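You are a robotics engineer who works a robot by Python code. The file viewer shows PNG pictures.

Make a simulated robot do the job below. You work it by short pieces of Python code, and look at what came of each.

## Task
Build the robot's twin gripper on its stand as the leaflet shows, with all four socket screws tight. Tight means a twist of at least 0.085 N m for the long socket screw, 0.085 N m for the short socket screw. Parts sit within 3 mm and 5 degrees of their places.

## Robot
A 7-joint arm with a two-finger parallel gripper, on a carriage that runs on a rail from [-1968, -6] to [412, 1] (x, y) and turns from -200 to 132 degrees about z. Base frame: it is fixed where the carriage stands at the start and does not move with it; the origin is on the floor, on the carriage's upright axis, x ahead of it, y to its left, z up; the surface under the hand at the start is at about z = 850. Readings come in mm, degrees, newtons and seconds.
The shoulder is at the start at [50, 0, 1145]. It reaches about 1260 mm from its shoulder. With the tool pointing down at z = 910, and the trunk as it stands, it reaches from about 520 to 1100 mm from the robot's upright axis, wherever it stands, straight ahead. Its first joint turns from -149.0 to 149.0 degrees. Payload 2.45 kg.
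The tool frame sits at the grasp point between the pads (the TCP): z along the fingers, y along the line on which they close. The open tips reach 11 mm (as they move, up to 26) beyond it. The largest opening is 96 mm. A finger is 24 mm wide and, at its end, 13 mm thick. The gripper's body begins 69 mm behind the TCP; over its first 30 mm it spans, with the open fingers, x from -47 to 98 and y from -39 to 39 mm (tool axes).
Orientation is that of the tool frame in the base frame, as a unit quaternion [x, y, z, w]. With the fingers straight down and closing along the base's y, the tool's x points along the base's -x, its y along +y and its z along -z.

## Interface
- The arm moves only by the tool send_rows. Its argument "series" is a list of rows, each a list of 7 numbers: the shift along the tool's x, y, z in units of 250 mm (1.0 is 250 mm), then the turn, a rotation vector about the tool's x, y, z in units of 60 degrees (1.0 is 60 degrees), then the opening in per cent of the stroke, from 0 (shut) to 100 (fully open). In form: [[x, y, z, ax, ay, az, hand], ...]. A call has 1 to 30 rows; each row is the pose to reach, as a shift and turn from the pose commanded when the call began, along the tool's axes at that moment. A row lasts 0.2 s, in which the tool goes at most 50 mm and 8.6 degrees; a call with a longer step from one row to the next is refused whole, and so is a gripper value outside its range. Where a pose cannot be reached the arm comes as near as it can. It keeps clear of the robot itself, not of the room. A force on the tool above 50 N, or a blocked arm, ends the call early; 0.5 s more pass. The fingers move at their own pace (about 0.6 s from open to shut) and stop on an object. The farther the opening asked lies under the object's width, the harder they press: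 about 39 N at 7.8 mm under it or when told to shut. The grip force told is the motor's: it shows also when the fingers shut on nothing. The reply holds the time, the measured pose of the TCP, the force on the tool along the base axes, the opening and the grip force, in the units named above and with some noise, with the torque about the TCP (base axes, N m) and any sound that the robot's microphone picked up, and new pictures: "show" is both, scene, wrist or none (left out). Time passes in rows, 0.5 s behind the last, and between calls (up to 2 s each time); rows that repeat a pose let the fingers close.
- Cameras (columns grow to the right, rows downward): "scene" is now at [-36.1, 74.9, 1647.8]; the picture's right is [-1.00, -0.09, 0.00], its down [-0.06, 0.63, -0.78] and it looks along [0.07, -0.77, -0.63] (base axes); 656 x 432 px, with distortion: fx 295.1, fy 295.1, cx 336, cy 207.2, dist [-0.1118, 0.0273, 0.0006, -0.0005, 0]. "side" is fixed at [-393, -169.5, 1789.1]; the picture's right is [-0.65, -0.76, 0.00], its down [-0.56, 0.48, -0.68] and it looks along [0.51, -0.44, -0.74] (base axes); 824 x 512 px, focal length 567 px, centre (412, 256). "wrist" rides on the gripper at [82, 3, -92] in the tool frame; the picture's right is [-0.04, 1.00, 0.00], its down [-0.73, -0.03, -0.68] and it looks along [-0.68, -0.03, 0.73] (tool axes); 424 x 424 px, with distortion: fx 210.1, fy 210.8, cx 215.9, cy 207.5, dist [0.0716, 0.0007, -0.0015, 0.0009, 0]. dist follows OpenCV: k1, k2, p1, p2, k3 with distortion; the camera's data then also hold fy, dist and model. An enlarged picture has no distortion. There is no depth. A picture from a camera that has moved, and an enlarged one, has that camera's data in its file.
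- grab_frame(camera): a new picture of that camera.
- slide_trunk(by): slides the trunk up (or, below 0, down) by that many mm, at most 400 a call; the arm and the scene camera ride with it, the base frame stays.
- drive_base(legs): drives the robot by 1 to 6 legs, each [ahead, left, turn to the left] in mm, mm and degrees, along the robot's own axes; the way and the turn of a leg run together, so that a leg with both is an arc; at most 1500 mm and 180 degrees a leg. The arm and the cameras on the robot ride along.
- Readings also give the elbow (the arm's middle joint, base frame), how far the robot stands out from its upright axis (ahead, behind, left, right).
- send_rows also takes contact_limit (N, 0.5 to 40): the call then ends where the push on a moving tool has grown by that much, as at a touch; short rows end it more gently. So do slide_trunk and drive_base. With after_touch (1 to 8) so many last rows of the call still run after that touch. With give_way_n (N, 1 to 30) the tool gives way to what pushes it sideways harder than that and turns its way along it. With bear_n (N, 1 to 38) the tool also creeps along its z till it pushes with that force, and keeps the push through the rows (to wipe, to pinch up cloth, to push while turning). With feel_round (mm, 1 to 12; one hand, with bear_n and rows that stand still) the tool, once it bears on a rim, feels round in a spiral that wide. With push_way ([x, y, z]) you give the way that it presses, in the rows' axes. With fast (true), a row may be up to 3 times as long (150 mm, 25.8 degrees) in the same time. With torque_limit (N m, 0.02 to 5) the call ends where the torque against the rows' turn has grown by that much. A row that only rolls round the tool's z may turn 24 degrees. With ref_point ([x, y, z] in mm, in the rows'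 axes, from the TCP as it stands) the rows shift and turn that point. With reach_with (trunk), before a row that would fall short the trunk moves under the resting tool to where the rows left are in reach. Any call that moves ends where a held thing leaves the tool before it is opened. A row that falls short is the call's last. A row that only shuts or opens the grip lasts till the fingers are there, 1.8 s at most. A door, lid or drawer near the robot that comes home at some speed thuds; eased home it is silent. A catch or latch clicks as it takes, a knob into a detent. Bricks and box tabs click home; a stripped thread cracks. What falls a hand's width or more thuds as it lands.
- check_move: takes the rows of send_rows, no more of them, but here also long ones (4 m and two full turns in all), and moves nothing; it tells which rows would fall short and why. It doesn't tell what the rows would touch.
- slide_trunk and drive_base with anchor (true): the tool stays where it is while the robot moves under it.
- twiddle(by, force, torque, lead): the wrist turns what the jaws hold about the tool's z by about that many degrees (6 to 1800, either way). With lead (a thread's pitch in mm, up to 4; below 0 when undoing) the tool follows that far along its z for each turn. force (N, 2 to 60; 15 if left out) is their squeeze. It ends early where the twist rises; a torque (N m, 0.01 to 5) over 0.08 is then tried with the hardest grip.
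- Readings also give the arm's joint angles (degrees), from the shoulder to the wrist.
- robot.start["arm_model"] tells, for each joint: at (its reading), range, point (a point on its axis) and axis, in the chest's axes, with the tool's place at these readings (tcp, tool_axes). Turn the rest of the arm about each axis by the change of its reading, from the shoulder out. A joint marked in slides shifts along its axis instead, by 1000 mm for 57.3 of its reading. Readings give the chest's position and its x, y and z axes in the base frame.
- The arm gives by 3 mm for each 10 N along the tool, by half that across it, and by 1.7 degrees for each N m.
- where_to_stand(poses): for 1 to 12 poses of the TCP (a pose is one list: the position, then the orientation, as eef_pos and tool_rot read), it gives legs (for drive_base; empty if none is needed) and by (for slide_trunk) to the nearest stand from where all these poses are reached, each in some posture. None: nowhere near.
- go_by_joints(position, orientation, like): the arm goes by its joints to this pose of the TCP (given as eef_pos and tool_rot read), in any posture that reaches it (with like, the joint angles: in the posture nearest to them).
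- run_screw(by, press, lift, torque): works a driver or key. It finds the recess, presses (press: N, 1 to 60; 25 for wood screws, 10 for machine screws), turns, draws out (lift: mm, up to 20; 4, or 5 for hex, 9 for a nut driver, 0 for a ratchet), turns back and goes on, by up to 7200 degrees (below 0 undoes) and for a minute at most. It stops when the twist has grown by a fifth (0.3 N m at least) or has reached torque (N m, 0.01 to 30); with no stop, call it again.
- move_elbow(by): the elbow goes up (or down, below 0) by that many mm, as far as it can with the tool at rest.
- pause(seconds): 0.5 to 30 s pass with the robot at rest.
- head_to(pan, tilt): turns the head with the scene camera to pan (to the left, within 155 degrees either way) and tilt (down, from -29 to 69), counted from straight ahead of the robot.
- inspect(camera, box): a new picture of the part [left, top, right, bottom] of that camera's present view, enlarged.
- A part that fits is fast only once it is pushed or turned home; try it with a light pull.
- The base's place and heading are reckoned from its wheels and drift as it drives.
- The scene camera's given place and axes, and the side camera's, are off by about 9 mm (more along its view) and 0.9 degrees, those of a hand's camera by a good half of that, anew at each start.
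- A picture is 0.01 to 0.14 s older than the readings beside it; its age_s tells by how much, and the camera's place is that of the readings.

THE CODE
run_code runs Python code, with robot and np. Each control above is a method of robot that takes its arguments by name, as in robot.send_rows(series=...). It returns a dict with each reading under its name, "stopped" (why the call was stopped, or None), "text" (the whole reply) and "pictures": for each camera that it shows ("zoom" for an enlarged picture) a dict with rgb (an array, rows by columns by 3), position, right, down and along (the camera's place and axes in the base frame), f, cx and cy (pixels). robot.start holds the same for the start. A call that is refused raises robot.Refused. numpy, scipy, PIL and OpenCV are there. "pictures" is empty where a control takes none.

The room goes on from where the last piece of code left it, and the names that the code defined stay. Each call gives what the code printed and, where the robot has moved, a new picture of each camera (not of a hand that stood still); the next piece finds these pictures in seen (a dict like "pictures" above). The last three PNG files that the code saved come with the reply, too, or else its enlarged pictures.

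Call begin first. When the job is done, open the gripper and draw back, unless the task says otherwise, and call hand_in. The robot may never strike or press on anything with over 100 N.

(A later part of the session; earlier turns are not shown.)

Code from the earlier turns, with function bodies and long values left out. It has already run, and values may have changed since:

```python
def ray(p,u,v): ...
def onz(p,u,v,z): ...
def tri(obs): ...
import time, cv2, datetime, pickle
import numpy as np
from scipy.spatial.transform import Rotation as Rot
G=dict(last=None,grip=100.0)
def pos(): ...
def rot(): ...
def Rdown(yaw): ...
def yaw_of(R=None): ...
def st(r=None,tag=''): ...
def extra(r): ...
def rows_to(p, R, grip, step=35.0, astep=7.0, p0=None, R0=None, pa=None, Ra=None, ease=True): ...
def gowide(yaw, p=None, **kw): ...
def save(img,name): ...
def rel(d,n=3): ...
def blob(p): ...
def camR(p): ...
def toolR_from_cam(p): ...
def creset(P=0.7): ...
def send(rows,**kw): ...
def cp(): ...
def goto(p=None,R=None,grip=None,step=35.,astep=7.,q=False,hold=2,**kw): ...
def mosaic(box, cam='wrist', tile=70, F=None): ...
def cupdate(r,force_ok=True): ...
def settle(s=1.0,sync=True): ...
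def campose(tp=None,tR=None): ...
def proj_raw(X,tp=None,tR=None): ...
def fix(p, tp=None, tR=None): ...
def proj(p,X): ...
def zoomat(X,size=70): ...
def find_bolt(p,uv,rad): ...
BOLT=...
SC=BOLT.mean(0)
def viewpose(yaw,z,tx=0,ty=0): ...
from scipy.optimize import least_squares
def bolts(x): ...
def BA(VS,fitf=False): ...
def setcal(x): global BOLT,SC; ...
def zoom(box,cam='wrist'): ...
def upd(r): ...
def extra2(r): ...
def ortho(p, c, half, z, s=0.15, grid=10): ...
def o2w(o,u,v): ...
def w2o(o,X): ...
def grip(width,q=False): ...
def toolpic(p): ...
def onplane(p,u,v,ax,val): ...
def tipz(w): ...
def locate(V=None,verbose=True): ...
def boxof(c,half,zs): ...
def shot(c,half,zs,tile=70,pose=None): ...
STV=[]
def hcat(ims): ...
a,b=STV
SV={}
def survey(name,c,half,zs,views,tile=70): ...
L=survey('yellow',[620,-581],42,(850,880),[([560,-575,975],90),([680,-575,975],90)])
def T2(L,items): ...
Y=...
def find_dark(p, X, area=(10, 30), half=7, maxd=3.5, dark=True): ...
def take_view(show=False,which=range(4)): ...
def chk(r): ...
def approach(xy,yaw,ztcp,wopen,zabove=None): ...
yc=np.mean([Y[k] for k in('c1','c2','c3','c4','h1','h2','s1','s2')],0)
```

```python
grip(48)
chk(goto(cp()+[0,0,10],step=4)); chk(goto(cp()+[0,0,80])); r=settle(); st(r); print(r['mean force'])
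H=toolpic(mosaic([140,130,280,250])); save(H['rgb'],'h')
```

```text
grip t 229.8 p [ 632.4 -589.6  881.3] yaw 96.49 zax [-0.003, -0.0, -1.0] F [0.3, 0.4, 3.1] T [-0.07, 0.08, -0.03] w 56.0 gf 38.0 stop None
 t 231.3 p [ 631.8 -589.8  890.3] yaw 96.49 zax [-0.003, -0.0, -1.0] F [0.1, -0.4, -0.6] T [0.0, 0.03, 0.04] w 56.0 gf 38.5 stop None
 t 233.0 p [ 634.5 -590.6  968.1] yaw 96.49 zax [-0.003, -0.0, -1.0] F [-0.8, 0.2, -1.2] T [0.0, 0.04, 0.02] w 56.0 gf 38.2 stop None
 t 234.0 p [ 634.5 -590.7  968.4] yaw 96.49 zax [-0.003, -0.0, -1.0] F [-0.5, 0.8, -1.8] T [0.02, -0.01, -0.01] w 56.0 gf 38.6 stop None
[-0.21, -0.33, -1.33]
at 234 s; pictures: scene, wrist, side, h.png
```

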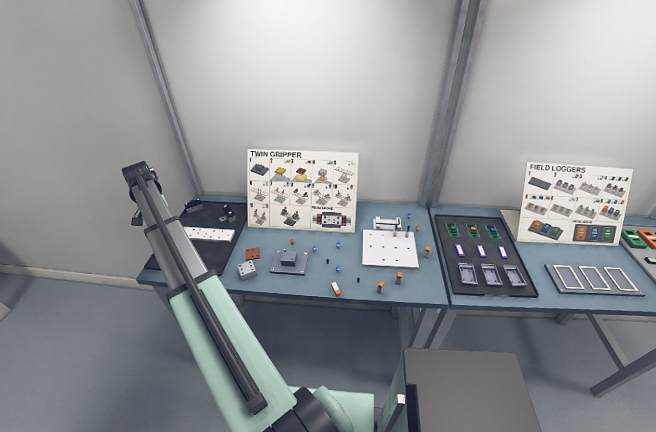

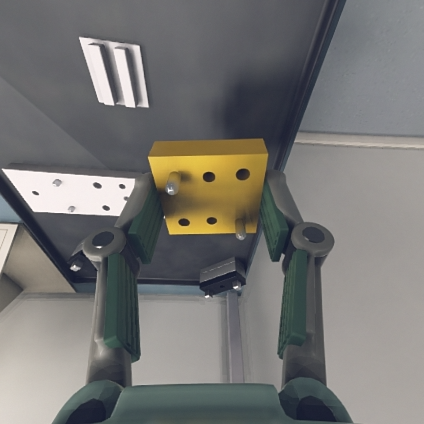

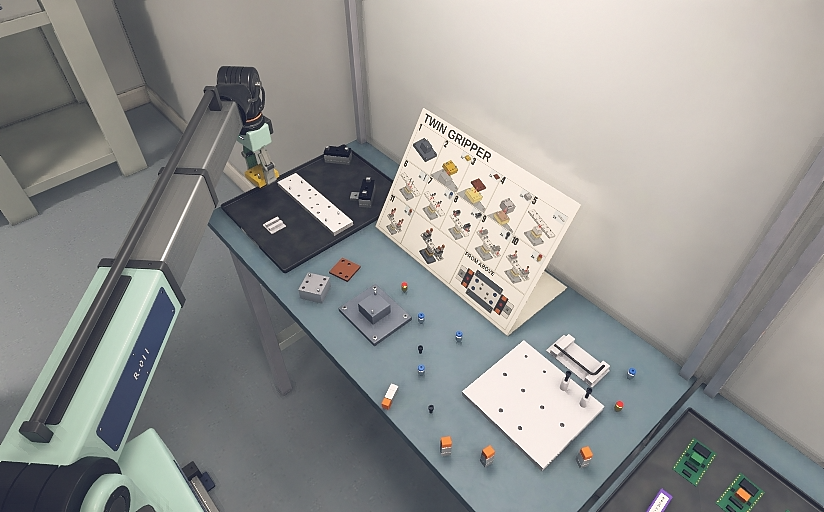

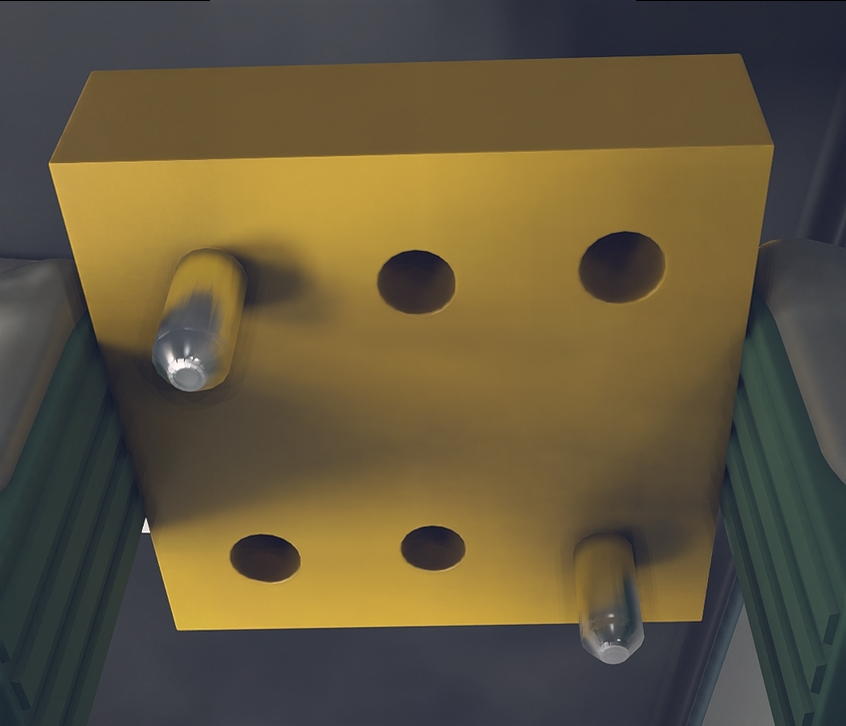

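```python
def fitpose(p,pts,R0,t0,prior_deg=None):
    M=np.array([a for a,b in pts],float); U=np.array([b for a,b in pts],float)
    def res(d):
        r=(proj(p,(Rot.from_rotvec(d[3:])*R0).apply(M)+d[:3])-U).ravel()
        return r if prior_deg is None else np.r_[r,np.degrees(d[3:5])/prior_deg]
    s=least_squares(res,np.r_[t0,0,0,0],x_scale='jac'); d=s.x
    print('fit t',d[:3],'drot',np.degrees(d[3:]),'rms %.2f'%np.sqrt(np.mean(s.fun**2)),'max %.1f'%np.abs(s.fun).max())
    return d[:3],Rot.from_rotvec(d[3:])*R0
RU_neg=Rot.from_matrix(np.array([[-1,0,0],[0,1,0],[0,0,-1.]]))   # part u=-tool x
th,Rh=fitpose(H,[((-28,-28,16),(50,163)),((-28,28,16),(773,146)),((28,28,16),(702,621)),((28,-28,16),(177,630)),((-28,-28,0),(92,72)),((-28,28,0),(740,54)),((-17,17,16),(622,267)),((17,-17,16),(265,558)),((-16,0,16),(416,282)),((16,0,16),(433,548))],RU_neg,[0,0,27])
STH=0.27; S0=np.array([193.95,-574.42,0])
def Sw(u,v,z): return S0+Rot.from_euler('z',STH,degrees=True).apply([u,v,0])+[0,0,z]
def toolfor(X,yawpart,th,Rh):
    Rp=Rot.from_euler('z',yawpart,degrees=True); R=Rp*Rh.inv(); return np.array(X)-R.apply(th),R
pt,Rt=toolfor(Sw(0,0,888.5),STH+180,th,Rh); print(pt,yaw_of(Rt))
G['F0']=np.array([0,0,-1.3])
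chk(goto([400,-575,990],50,hold=0,q=True)); chk(goto(pt+[0,0,45],Rt)); chk(goto(pt+[0,0,16],Rt,step=10)); settle()
V=take_view(True); pl,Rl=locate(V); print('part at',pl+Rl.apply(th)-Sw(0,0,888.5),(Rl*Rt.inv()).as_rotvec(degrees=True))
```

```text
fit t [ 0.    0.02 28.44] drot [-0.2  -0.32  0.07] rms 0.84 max 1.4
[ 193.79 -574.5   916.94] 0.34301193203964664
 t 238.9 p [ 194.9 -575.1  962. ] yaw 0.46 zax [0.006, 0.004, -1.0] F [-0.2, -0.5, -2.0] T [0.0, 0.03, 0.0] w 56.0 gf 38.2 stop None
 t 240.4 p [ 193.  -574.8  934.3] yaw 0.46 zax [0.004, 0.004, -1.0] F [0.6, -0.6, -0.3] T [0.02, 0.01, 0.0] w 56.0 gf 38.0 stop None
locate n 2 cost 0.6 p [ 193.03 -574.56  933.68] p-cmd [-0.66 -0.02  0.56] p-meas [ 0.43 -0.76 -0.72] dR [0.07 0.08 0.08]
part at [-0.8  -0.02 16.74] [0.07 0.08 0.08]
at 241 s; pictures: scene, wrist, side, v.png
```

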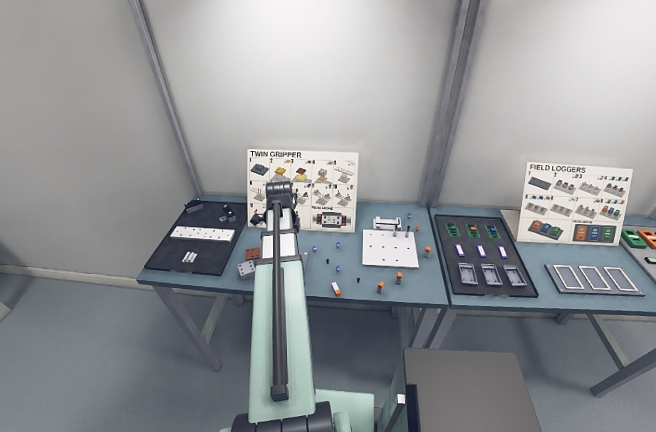

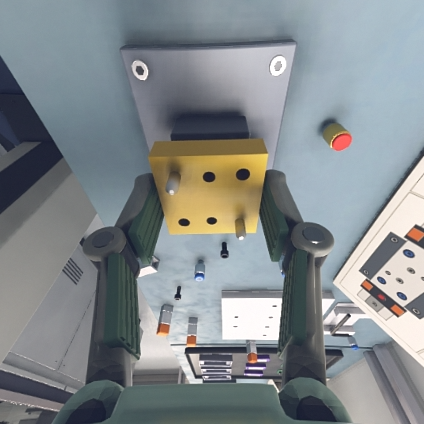

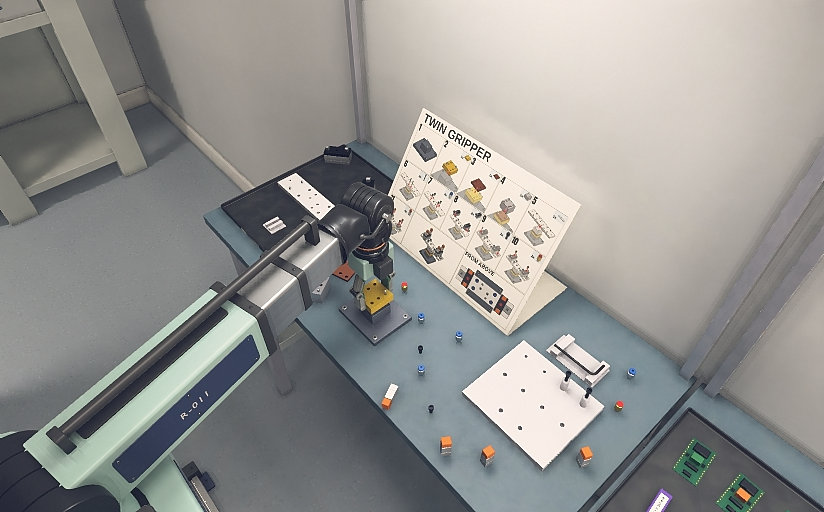

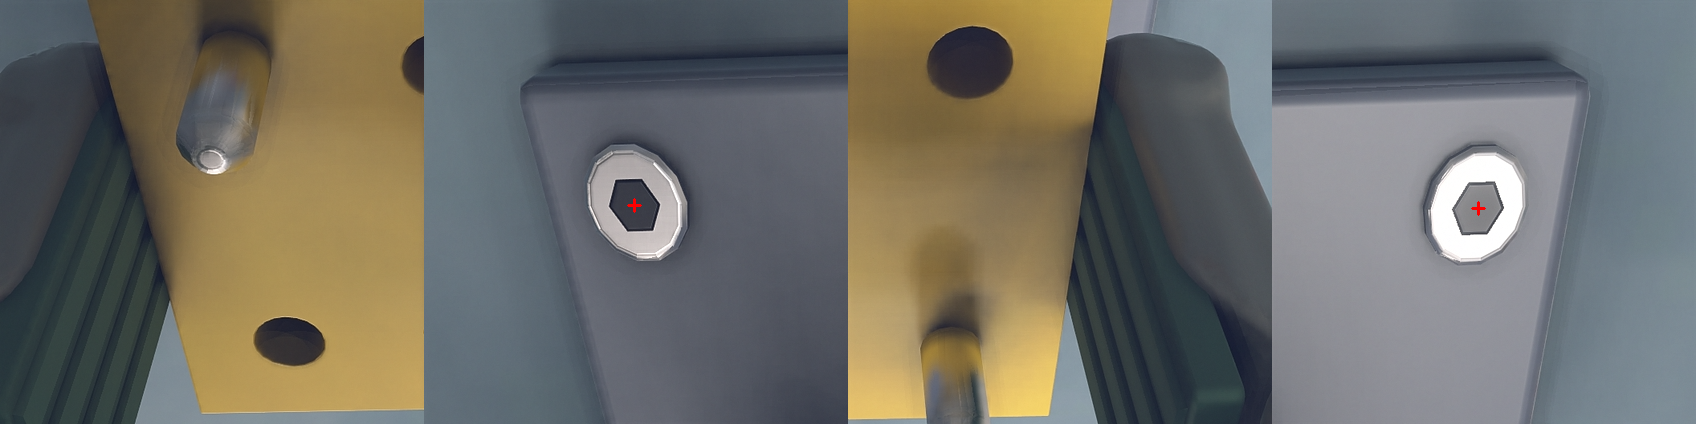

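```python
def lower(pt,Rt,over=3,lim=8,step=1.5):
    r=goto(np.array(pt)-[0,0,over],Rt,step=step,contact_limit=lim,q=True)
    r=settle(0.6,sync=False); print('  dz',(pos()-pt),'F',r['mean force'],'T',r['wrist_torque'],'w',r['grip_width'])
    return r
r=lower(pt,Rt)
```

```text
dz [-0.39  0.9  -0.04] F [-1.55, -0.42, 5.23] T [0.07, 0.14, -0.02] w 56.0
at 246 s; pictures: scene, wrist, side
```

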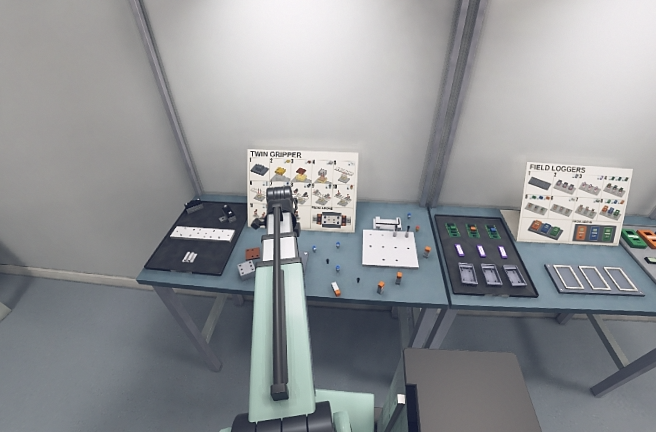

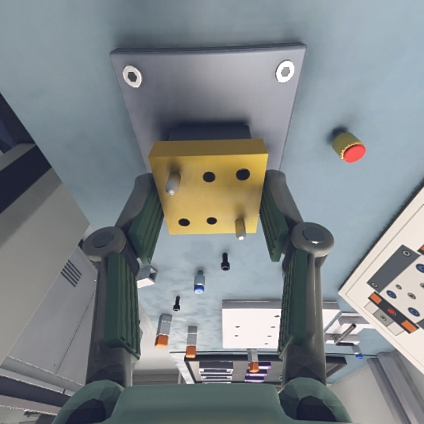

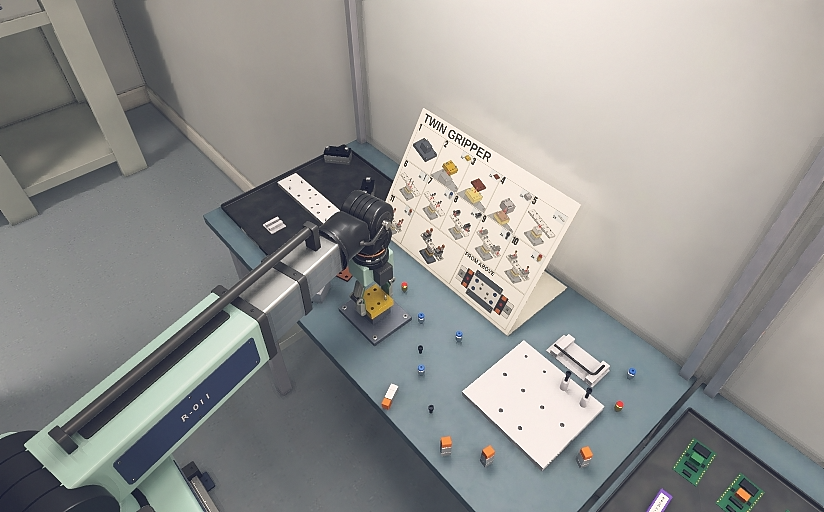

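```python
r=lower(pt,Rt,over=6,lim=15)
r=goto(cp()+[0,0,4],step=2); grip(72); G['F0']=np.zeros(3)
chk(goto(cp()+[0,0,60],step=15))
goto([260,-580,985],90,grip=100,q=True); settle(); pose=locate()
A=shot(SC,32,(885,918),pose=pose)
ra=shot([335,-600],36,(850,858),pose=pose); ga=shot([328,-520],40,(850,890),pose=pose)
goto([390,-560,985],90,q=True); settle()
rb=shot([335,-600],36,(850,858)); gb=shot([328,-520],40,(850,890))
SV['red']=[ra,rb]; SV['gray']=[ga,gb]
save(A['rgb'],'s0'); save(hcat([ra['rgb'],rb['rgb']]),'s1'); print(ra['rgb'].shape,ga['rgb'].shape); save(hcat([ga['rgb'],gb['rgb']]),'s2')
```

```text
!! off target [ 0.39 -0.9  -5.96]
  dz [-0.39  0.9  -0.04] F [0.84, -0.75, 12.91] T [-0.25, 0.06, 0.02] w 56.0
 t 248.9 p [ 193.4 -573.6  916.9] yaw 0.46 zax [0.002, 0.002, -1.0] F [0.7, 0.5, 3.0] T [-0.08, 0.04, 0.01] w 56.0 gf 38.5 stop None
grip t 250.2 p [ 193.5 -573.2  916.5] yaw 0.34 zax [0.002, 0.01, -1.0] F [-0.4, 0.2, 0.1] T [0.0, 0.02, 0.0] w 72.5 gf 0.0 stop None
 t 251.9 p [ 192.8 -574.1  974.3] yaw 0.34 zax [0.002, 0.01, -1.0] F [0.5, 0.3, -1.0] T [-0.01, 0.0, -0.01] w 72.5 gf 0.0 stop None
locate n 3 cost 4.4 p [ 259.81 -579.17  985.83] p-cmd [-0.23  0.77  0.8 ] p-meas [-0.49  0.23  0.63] dR [0.01 0.04 0.06]
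(473, 554, 3) (675, 1077, 3)
at 259 s; pictures: scene, wrist, side, s0.png, s1.png
```

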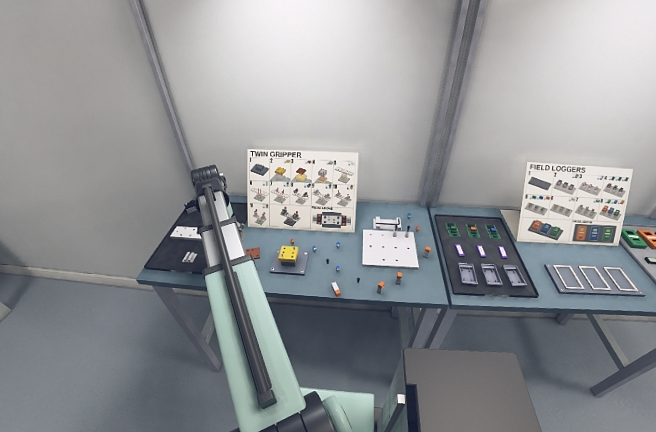

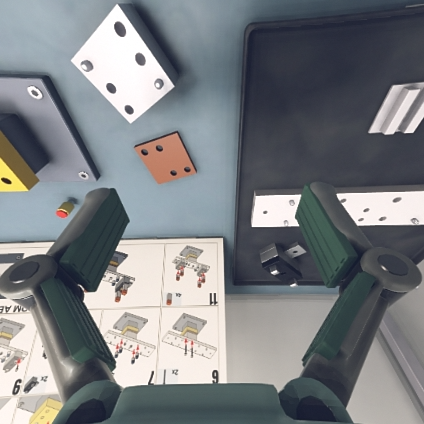

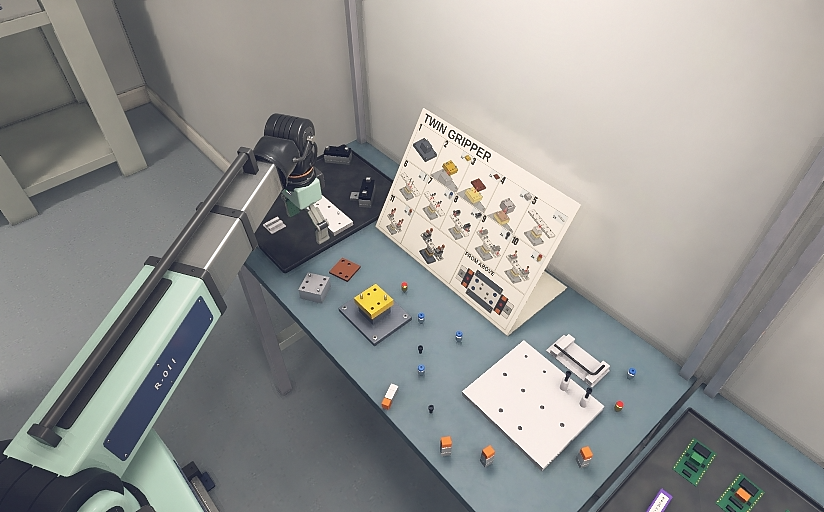

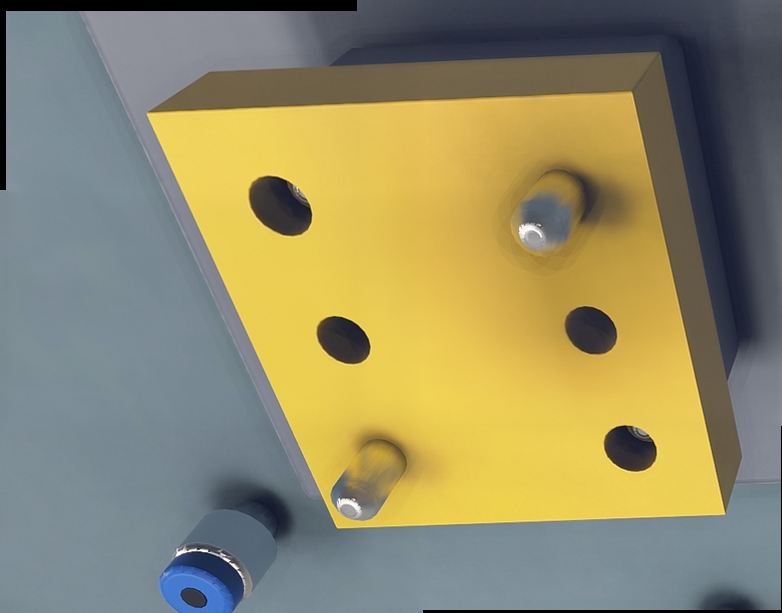

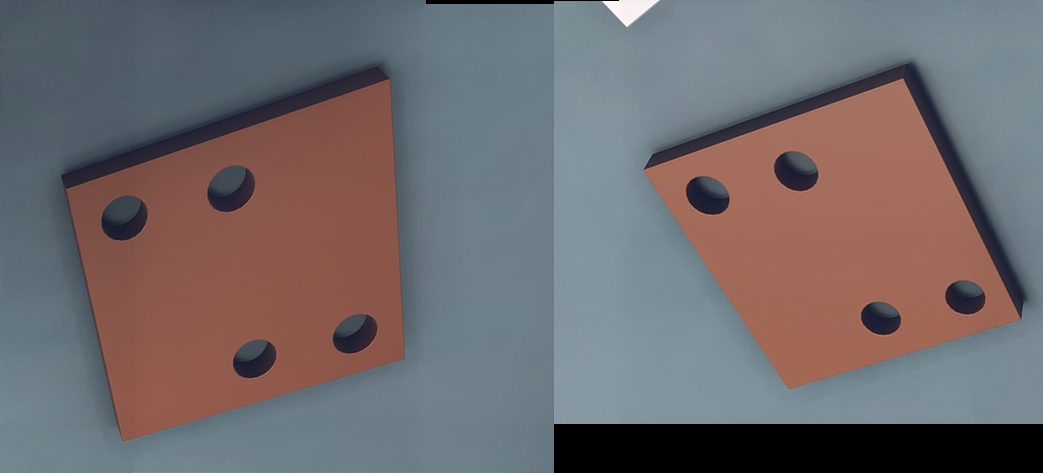

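```python
I3=Rot.identity()
ty,Ry=fitpose(A,[((-28,28,16),(147,113)),((28,28,16),(632,92)),((28,-28,16),(725,514)),((-28,-28,16),(338,528)),((-28,28,0),(211,72)),((28,28,0),(661,52)),((-17,17,16),(280,206)),((17,-17,16),(630,448)),((-16,0,16),(343,340)),((16,0,16),(591,330))],I3,Sw(0,0,888.5))
Rd=T2(SV['red'],[('c1',(66,188),(644-554,169)),('c2',(389,79),(903-554,78)),('c3',(405,358),(1021-554,319)),('c4',(123,440),(789-554,389)),('b1',(62,176),(653-554,153)),('b2',(378,66),(908-554,63)),('h1',(125,217),(708-554,195)),('h2',(355,333),(965-554,297)),('s1',(231,188),(796-554,171)),('s2',(254,358),(881-554,318))])
def edges(Y,prs):
    for i,j in prs:
        d=Y[j]-Y[i]; print(i,j,np.linalg.norm(d).round(2),np.degrees(np.arctan2(d[1],d[0])).round(2))
edges(Rd,[('c1','c2'),('c2','c3'),('c3','c4'),('c4','c1'),('h1','h2'),('s1','s2')])
save(ga['rgb'],'s0'); save(gb['rgb'],'s1')
```

```text
fit t [ 193.14 -574.47  888.44] drot [-0.19 -0.12  0.34] rms 0.60 max 1.5
c1 [ 304.77 -586.46  853.77] err 0.23
c2 [ 352.44 -571.37  853.8 ] err 0.21
c3 [ 367.78 -618.89  854.15] err 0.33
c4 [ 320.06 -634.11  854.11] err 0.41
b1 [ 304.9  -586.44  848.3 ] err 0.03
b2 [ 352.55 -571.22  848.18] err 0.22
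h1 [ 314.83 -591.45  854.22] err 0.26
h2 [ 357.7  -613.7   854.17] err 0.32
s1 [ 331.32 -587.3   854.15] err 0.28
s2 [ 341.1  -618.05  853.97] err 0.34
c1 c2 50.0 17.57
c2 c3 49.94 -72.12
c3 c4 50.08 -162.31
c4 c1 50.04 107.79
h1 h2 48.3 -27.43
s1 s2 32.27 -72.35
at 259 s; pictures: s0.png, s1.png
```

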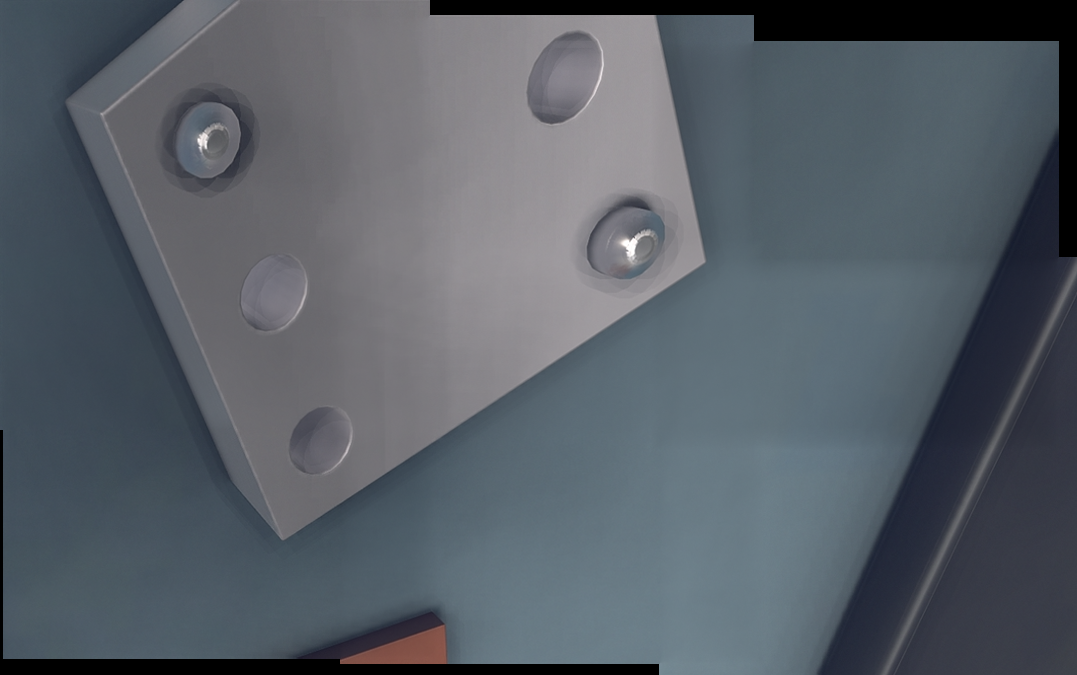

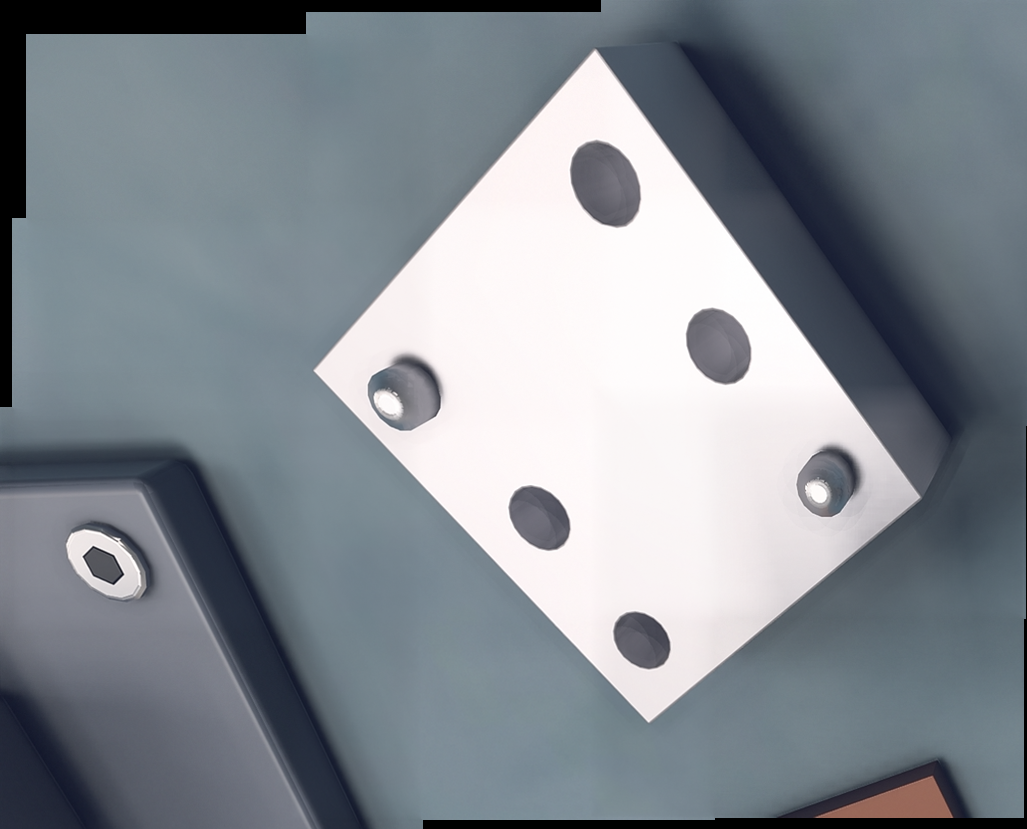

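```python
Gy=T2(SV['gray'],[('c1',(105,114),(314,371)),('c3',(706,262),(921,497)),('c4',(283,540),(648,723)),('h1',(565,78),None if 0 else (719,346)),('s1',(273,292),(539,518)),('h2',(321,440),(642,640)),('p1',(216,143),(388,402)),('p2',(645,246),(818,493))])
edges(Gy,[('c1','c4'),('c4','c3'),('s1','h1'),('p1','p2')])
print(onz(gb,595,49,Gy['c1'][2]))
rc=np.mean([Rd[k] for k in('c1','c2','c3','c4','h1','h2','s1','s2')],0); print(rc)
chk(goto([rc[0],rc[1],930],107.75,grip=60/.96))
r=approach(rc,107.75,849.5+1.0+tipz(50),60)
```

```text
c1 [ 292.68 -510.18  878.82] err 0.03
c3 [ 361.32 -525.33  878.09] err 0.13
c4 [ 319.17 -552.23  878.41] err 0.13
h1 [ 340.4  -509.06  878.12] err 0.09
s1 [ 313.24 -526.35  878.43] err 0.10
h2 [ 321.69 -541.27  878.42] err 0.10
p1 [ 303.31 -512.46  885.26] err 0.08
p2 [ 350.45 -522.8   885.4 ] err 0.13
c1 c4 49.7 -57.79
c4 c3 50.0 32.55
s1 h1 32.2 32.49
p1 p2 48.26 -12.37
[ 334.62 -483.32  878.82]
[ 336.25 -602.67  854.04]
 t 260.6 p [ 335.8 -602.9  929.3] yaw 107.73 zax [-0.0, 0.003, -1.0] F [-0.5, -0.1, -0.3] T [-0.04, 0.02, 0.03] w 60.1 gf 0.1 stop None
 t 264.5 p [ 336.5 -601.9  874.4] yaw 107.73 zax [-0.0, 0.003, -1.0] F [-0.2, -0.8, 0.2] T [-0.02, -0.01, 0.0] w 60.1 gf 0.0 stop None
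at 265 s; pictures: scene, wrist, side
```

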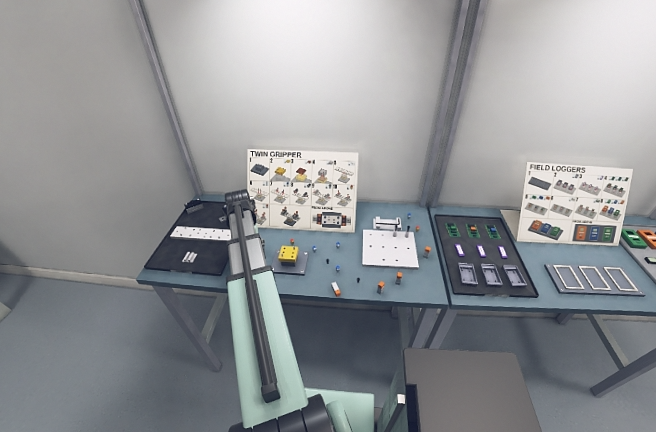

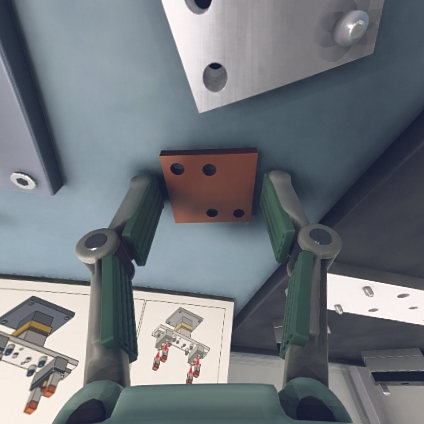

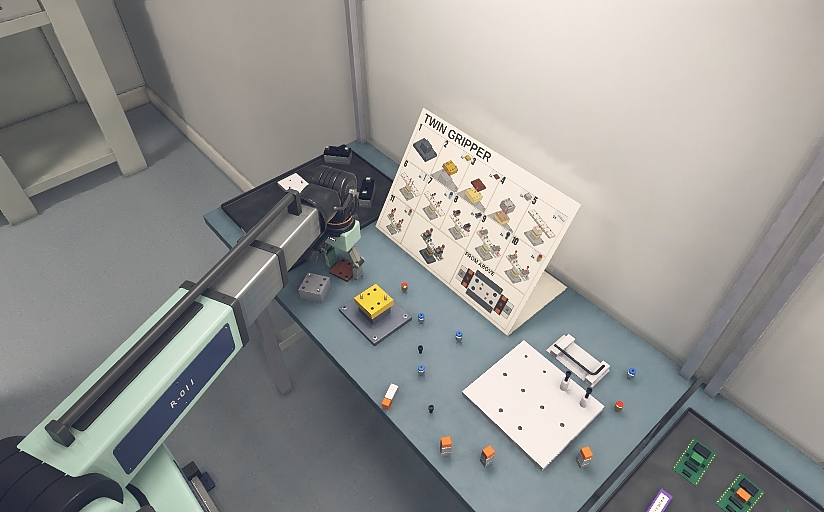

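```python
r=grip(53); r=grip(43)
chk(goto(cp()+[0,0,10],step=4)); chk(goto(cp()+[0,0,70])); r=settle(); print(r['mean force'])
H=toolpic(mosaic([150,135,274,235])); save(H['rgb'],'h')
```

```text
grip t 266.0 p [ 336.5 -601.9  874.4] yaw 107.73 zax [-0.0, 0.003, -1.0] F [0.1, 0.5, 0.2] T [0.0, 0.0, -0.02] w 52.8 gf 0.1 stop None
grip t 267.5 p [ 336.5 -601.9  874.6] yaw 107.73 zax [-0.0, 0.003, -1.0] F [0.4, -0.2, 0.1] T [0.04, -0.01, -0.03] w 49.9 gf 30.1 stop None
 t 269.0 p [ 335.7 -602.3  885.5] yaw 107.73 zax [-0.0, 0.003, -1.0] F [0.6, 1.0, 0.1] T [0.01, 0.03, 0.02] w 49.9 gf 30.4 stop None
 t 270.4 p [ 336.6 -601.8  954.5] yaw 107.73 zax [-0.0, 0.003, -1.0] F [-0.2, -0.7, 0.4] T [0.01, -0.01, -0.01] w 49.9 gf 30.5 stop None
[-0.04, -0.01, -0.15]
at 271 s; pictures: scene, wrist, side, h.png
```

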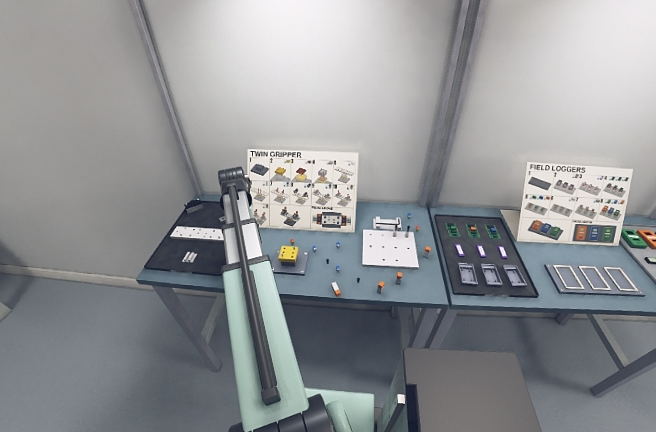

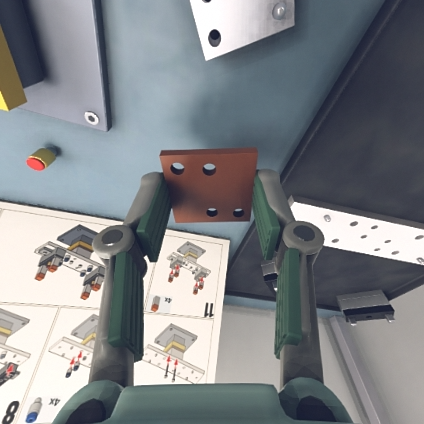

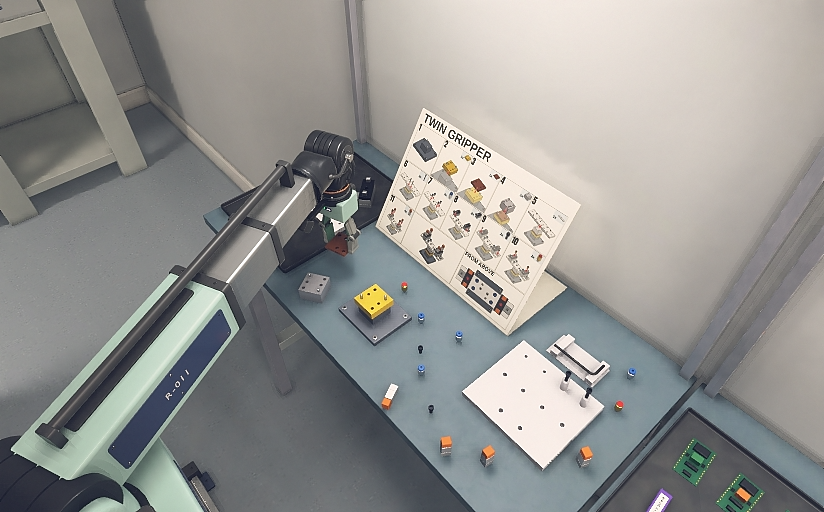

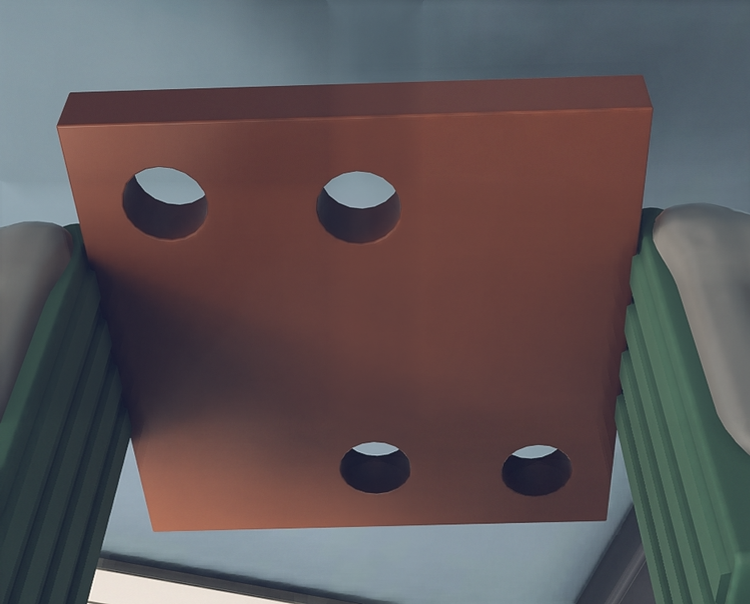

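```python
th,Rh=fitpose(H,[((-25,-25,5),(57,126)),((-25,25,5),(653,108)),((25,25,5),(607,520)),((25,-25,5),(154,531)),((-25,-25,0),(69,93)),((-25,25,0),(644,75)),((-17,-17,5),(165,203)),((17,17,5),(536,470)),((-16,0,5),(358,207)),((16,0,5),(375,468))],RU_neg,[0,0,25])
YC=np.array([193.25,-574.47,0])
pt,Rt=toolfor(YC+[0,0,904.45],0.33+180,th,Rh); print(pt,yaw_of(Rt))
chk(goto([280,-585,985],55,hold=0,q=True)); chk(goto(pt+[0,0,45],Rt)); chk(goto(pt+[0,0,17],Rt,step=10)); settle()
def hover_check(pt,Rt,th,which=range(4)):
    V=take_view(False,which); pl,Rl=locate(V); e=pl+Rl.apply(th)-(pt+Rt.apply(th)); print('part offset',e,(Rl*Rt.inv()).as_rotvec(degrees=True)); return e
e=hover_check(pt,Rt,th,[1,3])
```

```text
fit t [-0.57  0.03 25.36] drot [-0.19 -0.28 -0.22] rms 1.16 max 2.7
[ 193.69 -574.52  929.81] 0.10991327622883357
 t 276.6 p [ 193.9 -573.3  976.4] yaw 0.23 zax [0.004, -0.002, -1.0] F [0.2, -0.2, -0.3] T [-0.01, -0.01, 0.02] w 49.9 gf 30.6 stop None
 t 278.1 p [ 192.1 -573.6  949.3] yaw 0.23 zax [0.004, -0.002, -1.0] F [0.2, -0.4, -0.3] T [0.02, 0.01, 0.01] w 49.9 gf 30.6 stop None
locate n 2 cost 0.3 p [ 192.92 -573.91  948.23] p-cmd [-0.64  0.53  1.2 ] p-meas [ 0.92 -0.41 -0.97] dR [ 0.06 -0.02  0.05]
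part offset [-0.79  0.51 18.42] [-0.24  0.04  0.17]
at 279 s; pictures: scene, wrist, side, 548_zoom.png, 549_zoom.png
```

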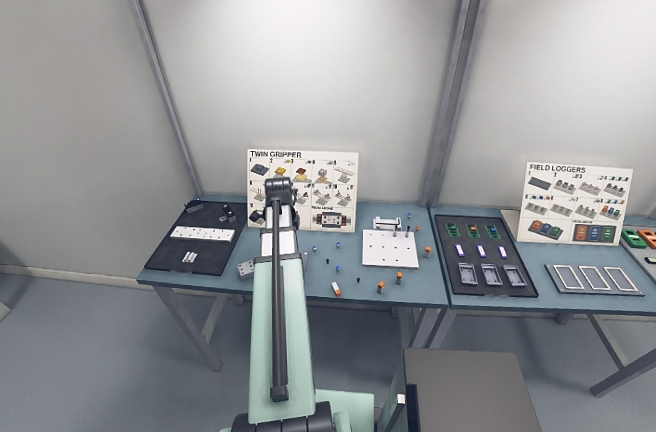

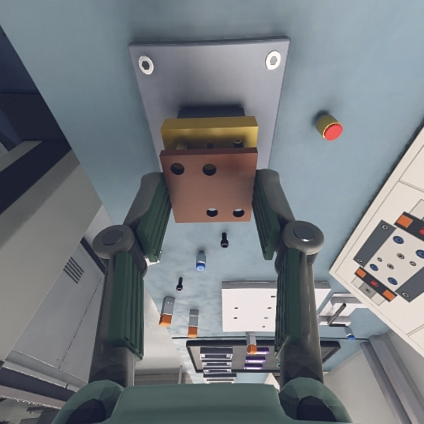

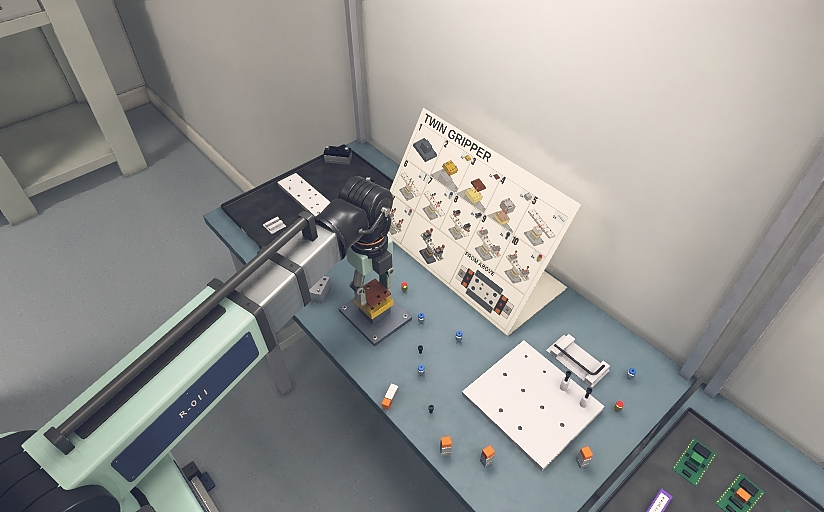

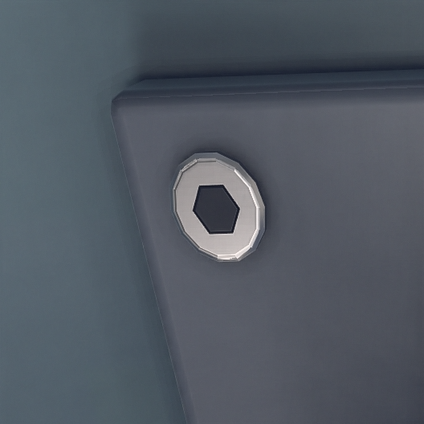

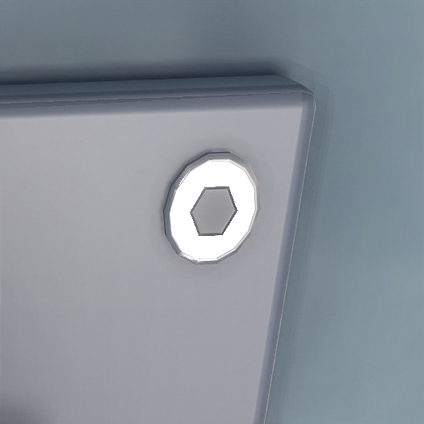

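```python
pt=pt+[0.4,-0.2,0]
r=lower(pt,Rt,over=2.5,lim=5)
H2=toolpic(zoom([150,125,274,249])); save(H2['rgb'],'h')
```

```text
>> stopped in row 17: the force on the tool changed by as much as was asked; the commanded pose now lies on the row's line, as far along as the tool got
STOP t 282.9 p [ 194.2 -575.1  931.4] yaw 0.23 zax [0.002, 0.002, -1.0] F [0.1, 0.2, 0.4] T [-0.03, 0.0, 0.02] w 49.9 gf 30.6 stop stopped in row 17: the force on the tool changed by as much as was asked; the commanded pose now lies on the row's line, as far along as the tool got
  dz [ 0.01 -0.38  1.59] F [0.17, -0.05, 0.2] T [-0.01, 0.01, 0.0] w 49.9
at 284 s; pictures: scene, wrist, side, h.png
```

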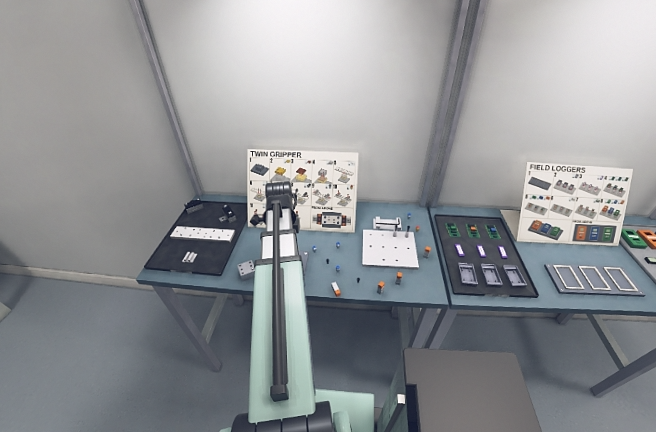

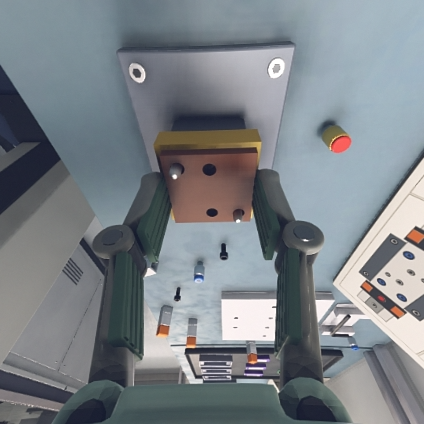

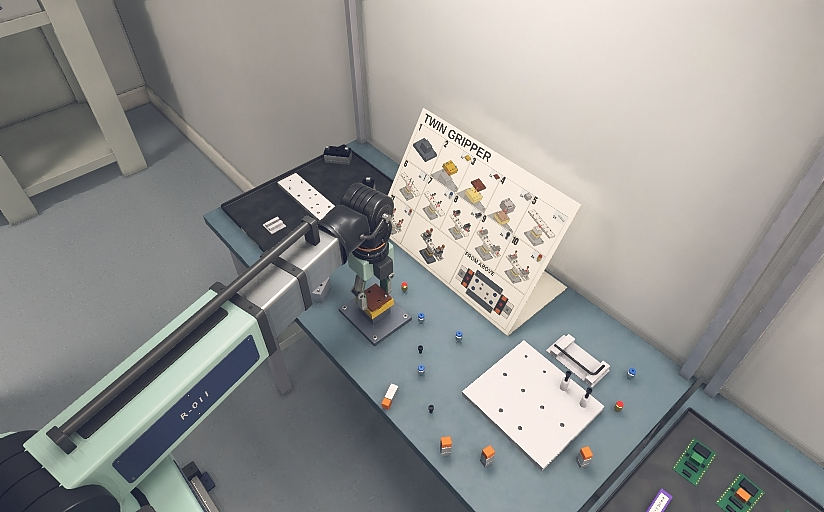

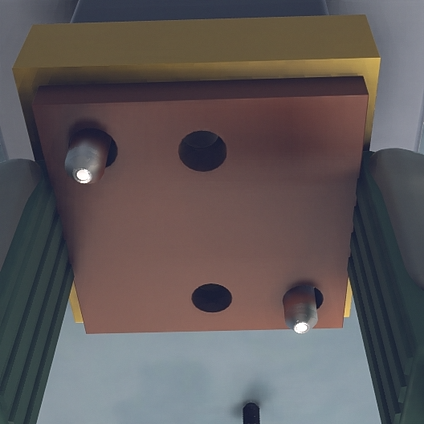

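```python
H2=toolpic(mosaic([150,125,274,235])); save(H2['rgb'],'h')
e=hover_check(pt,Rt,th,[1,3])
```

```text
locate n 2 cost 1.2 p [ 193.85 -575.51  931.36] p-cmd [-0.35 -0.41 -0.04] p-meas [-0.25 -0.41 -0.04] dR [ 0.02 -0.02  0.06]
part offset [-0.3  -0.81  1.56] [-0.05  0.14  0.18]
at 284 s; pictures: h.png
```

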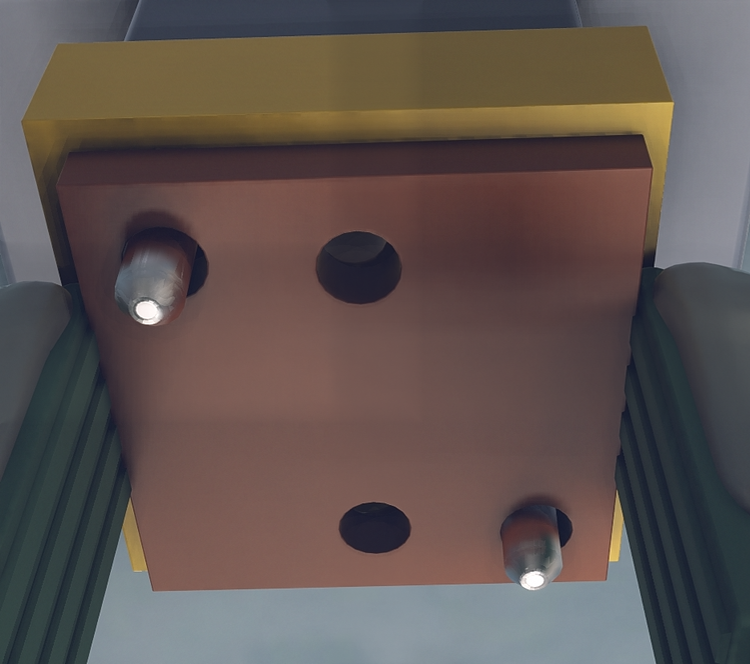

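```python
t_y,R_y=fitpose(H2,[((-28,-28,16),(22,121)),((-28,28,16),(674,102)),((28,28,16),(619,561)),((28,-28,16),(133,572)),((-28,-28,0),(57,44)),((-28,28,0),(646,27)),((-17,-17,28.5),(147,309)),((17,17,28.5),(533,579))],RU_neg,[0,0,42])
print('red in tool',th,'yellow top in tool',t_y+R_y.apply([0,0,16]))
def nudge(pt,Rt,th,dz,which=range(4),tol=0.35,n=8):
    # repeat small moves until the held part is within tol of its place (seen from the bolts)
    bias=np.zeros(3); hist=[]
    for k in range(n):
        tgt=pt+[0,0,dz+(0.5 if k%2 else -0.3)]-bias
        r=goto(tgt,Rt,step=2,q=True); settle(0.5,sync=False)
        V=take_view(False,which); pl,Rl=locate(V,False); e=pl+Rl.apply(th)-(pt+Rt.apply(th))
        print(' try',k,'offset',e,'F',G['last']['mean force'])
        if np.linalg.norm(e[:2])<tol: return e
        hist.append(e[:2]+bias[:2]); bias[:2]=np.sum(hist,0)/(len(hist)+1.0)
    return e
pt=pt-[0.4,-0.2,0]
e=nudge(pt,Rt,th,2.0,[1,3])
```

```text
fit t [-0.94 -0.59 42.31] drot [-0.29 -0.16 -0.12] rms 0.98 max 1.8
red in tool [-0.57  0.03 25.36] yellow top in tool [-0.89 -0.67 26.31]
 try 0 offset [ 0.02 -0.04  1.58] F [-0.01, -0.29, -0.06]
at 285 s; pictures: scene, wrist, side, 563_zoom.png, 564_zoom.png
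```

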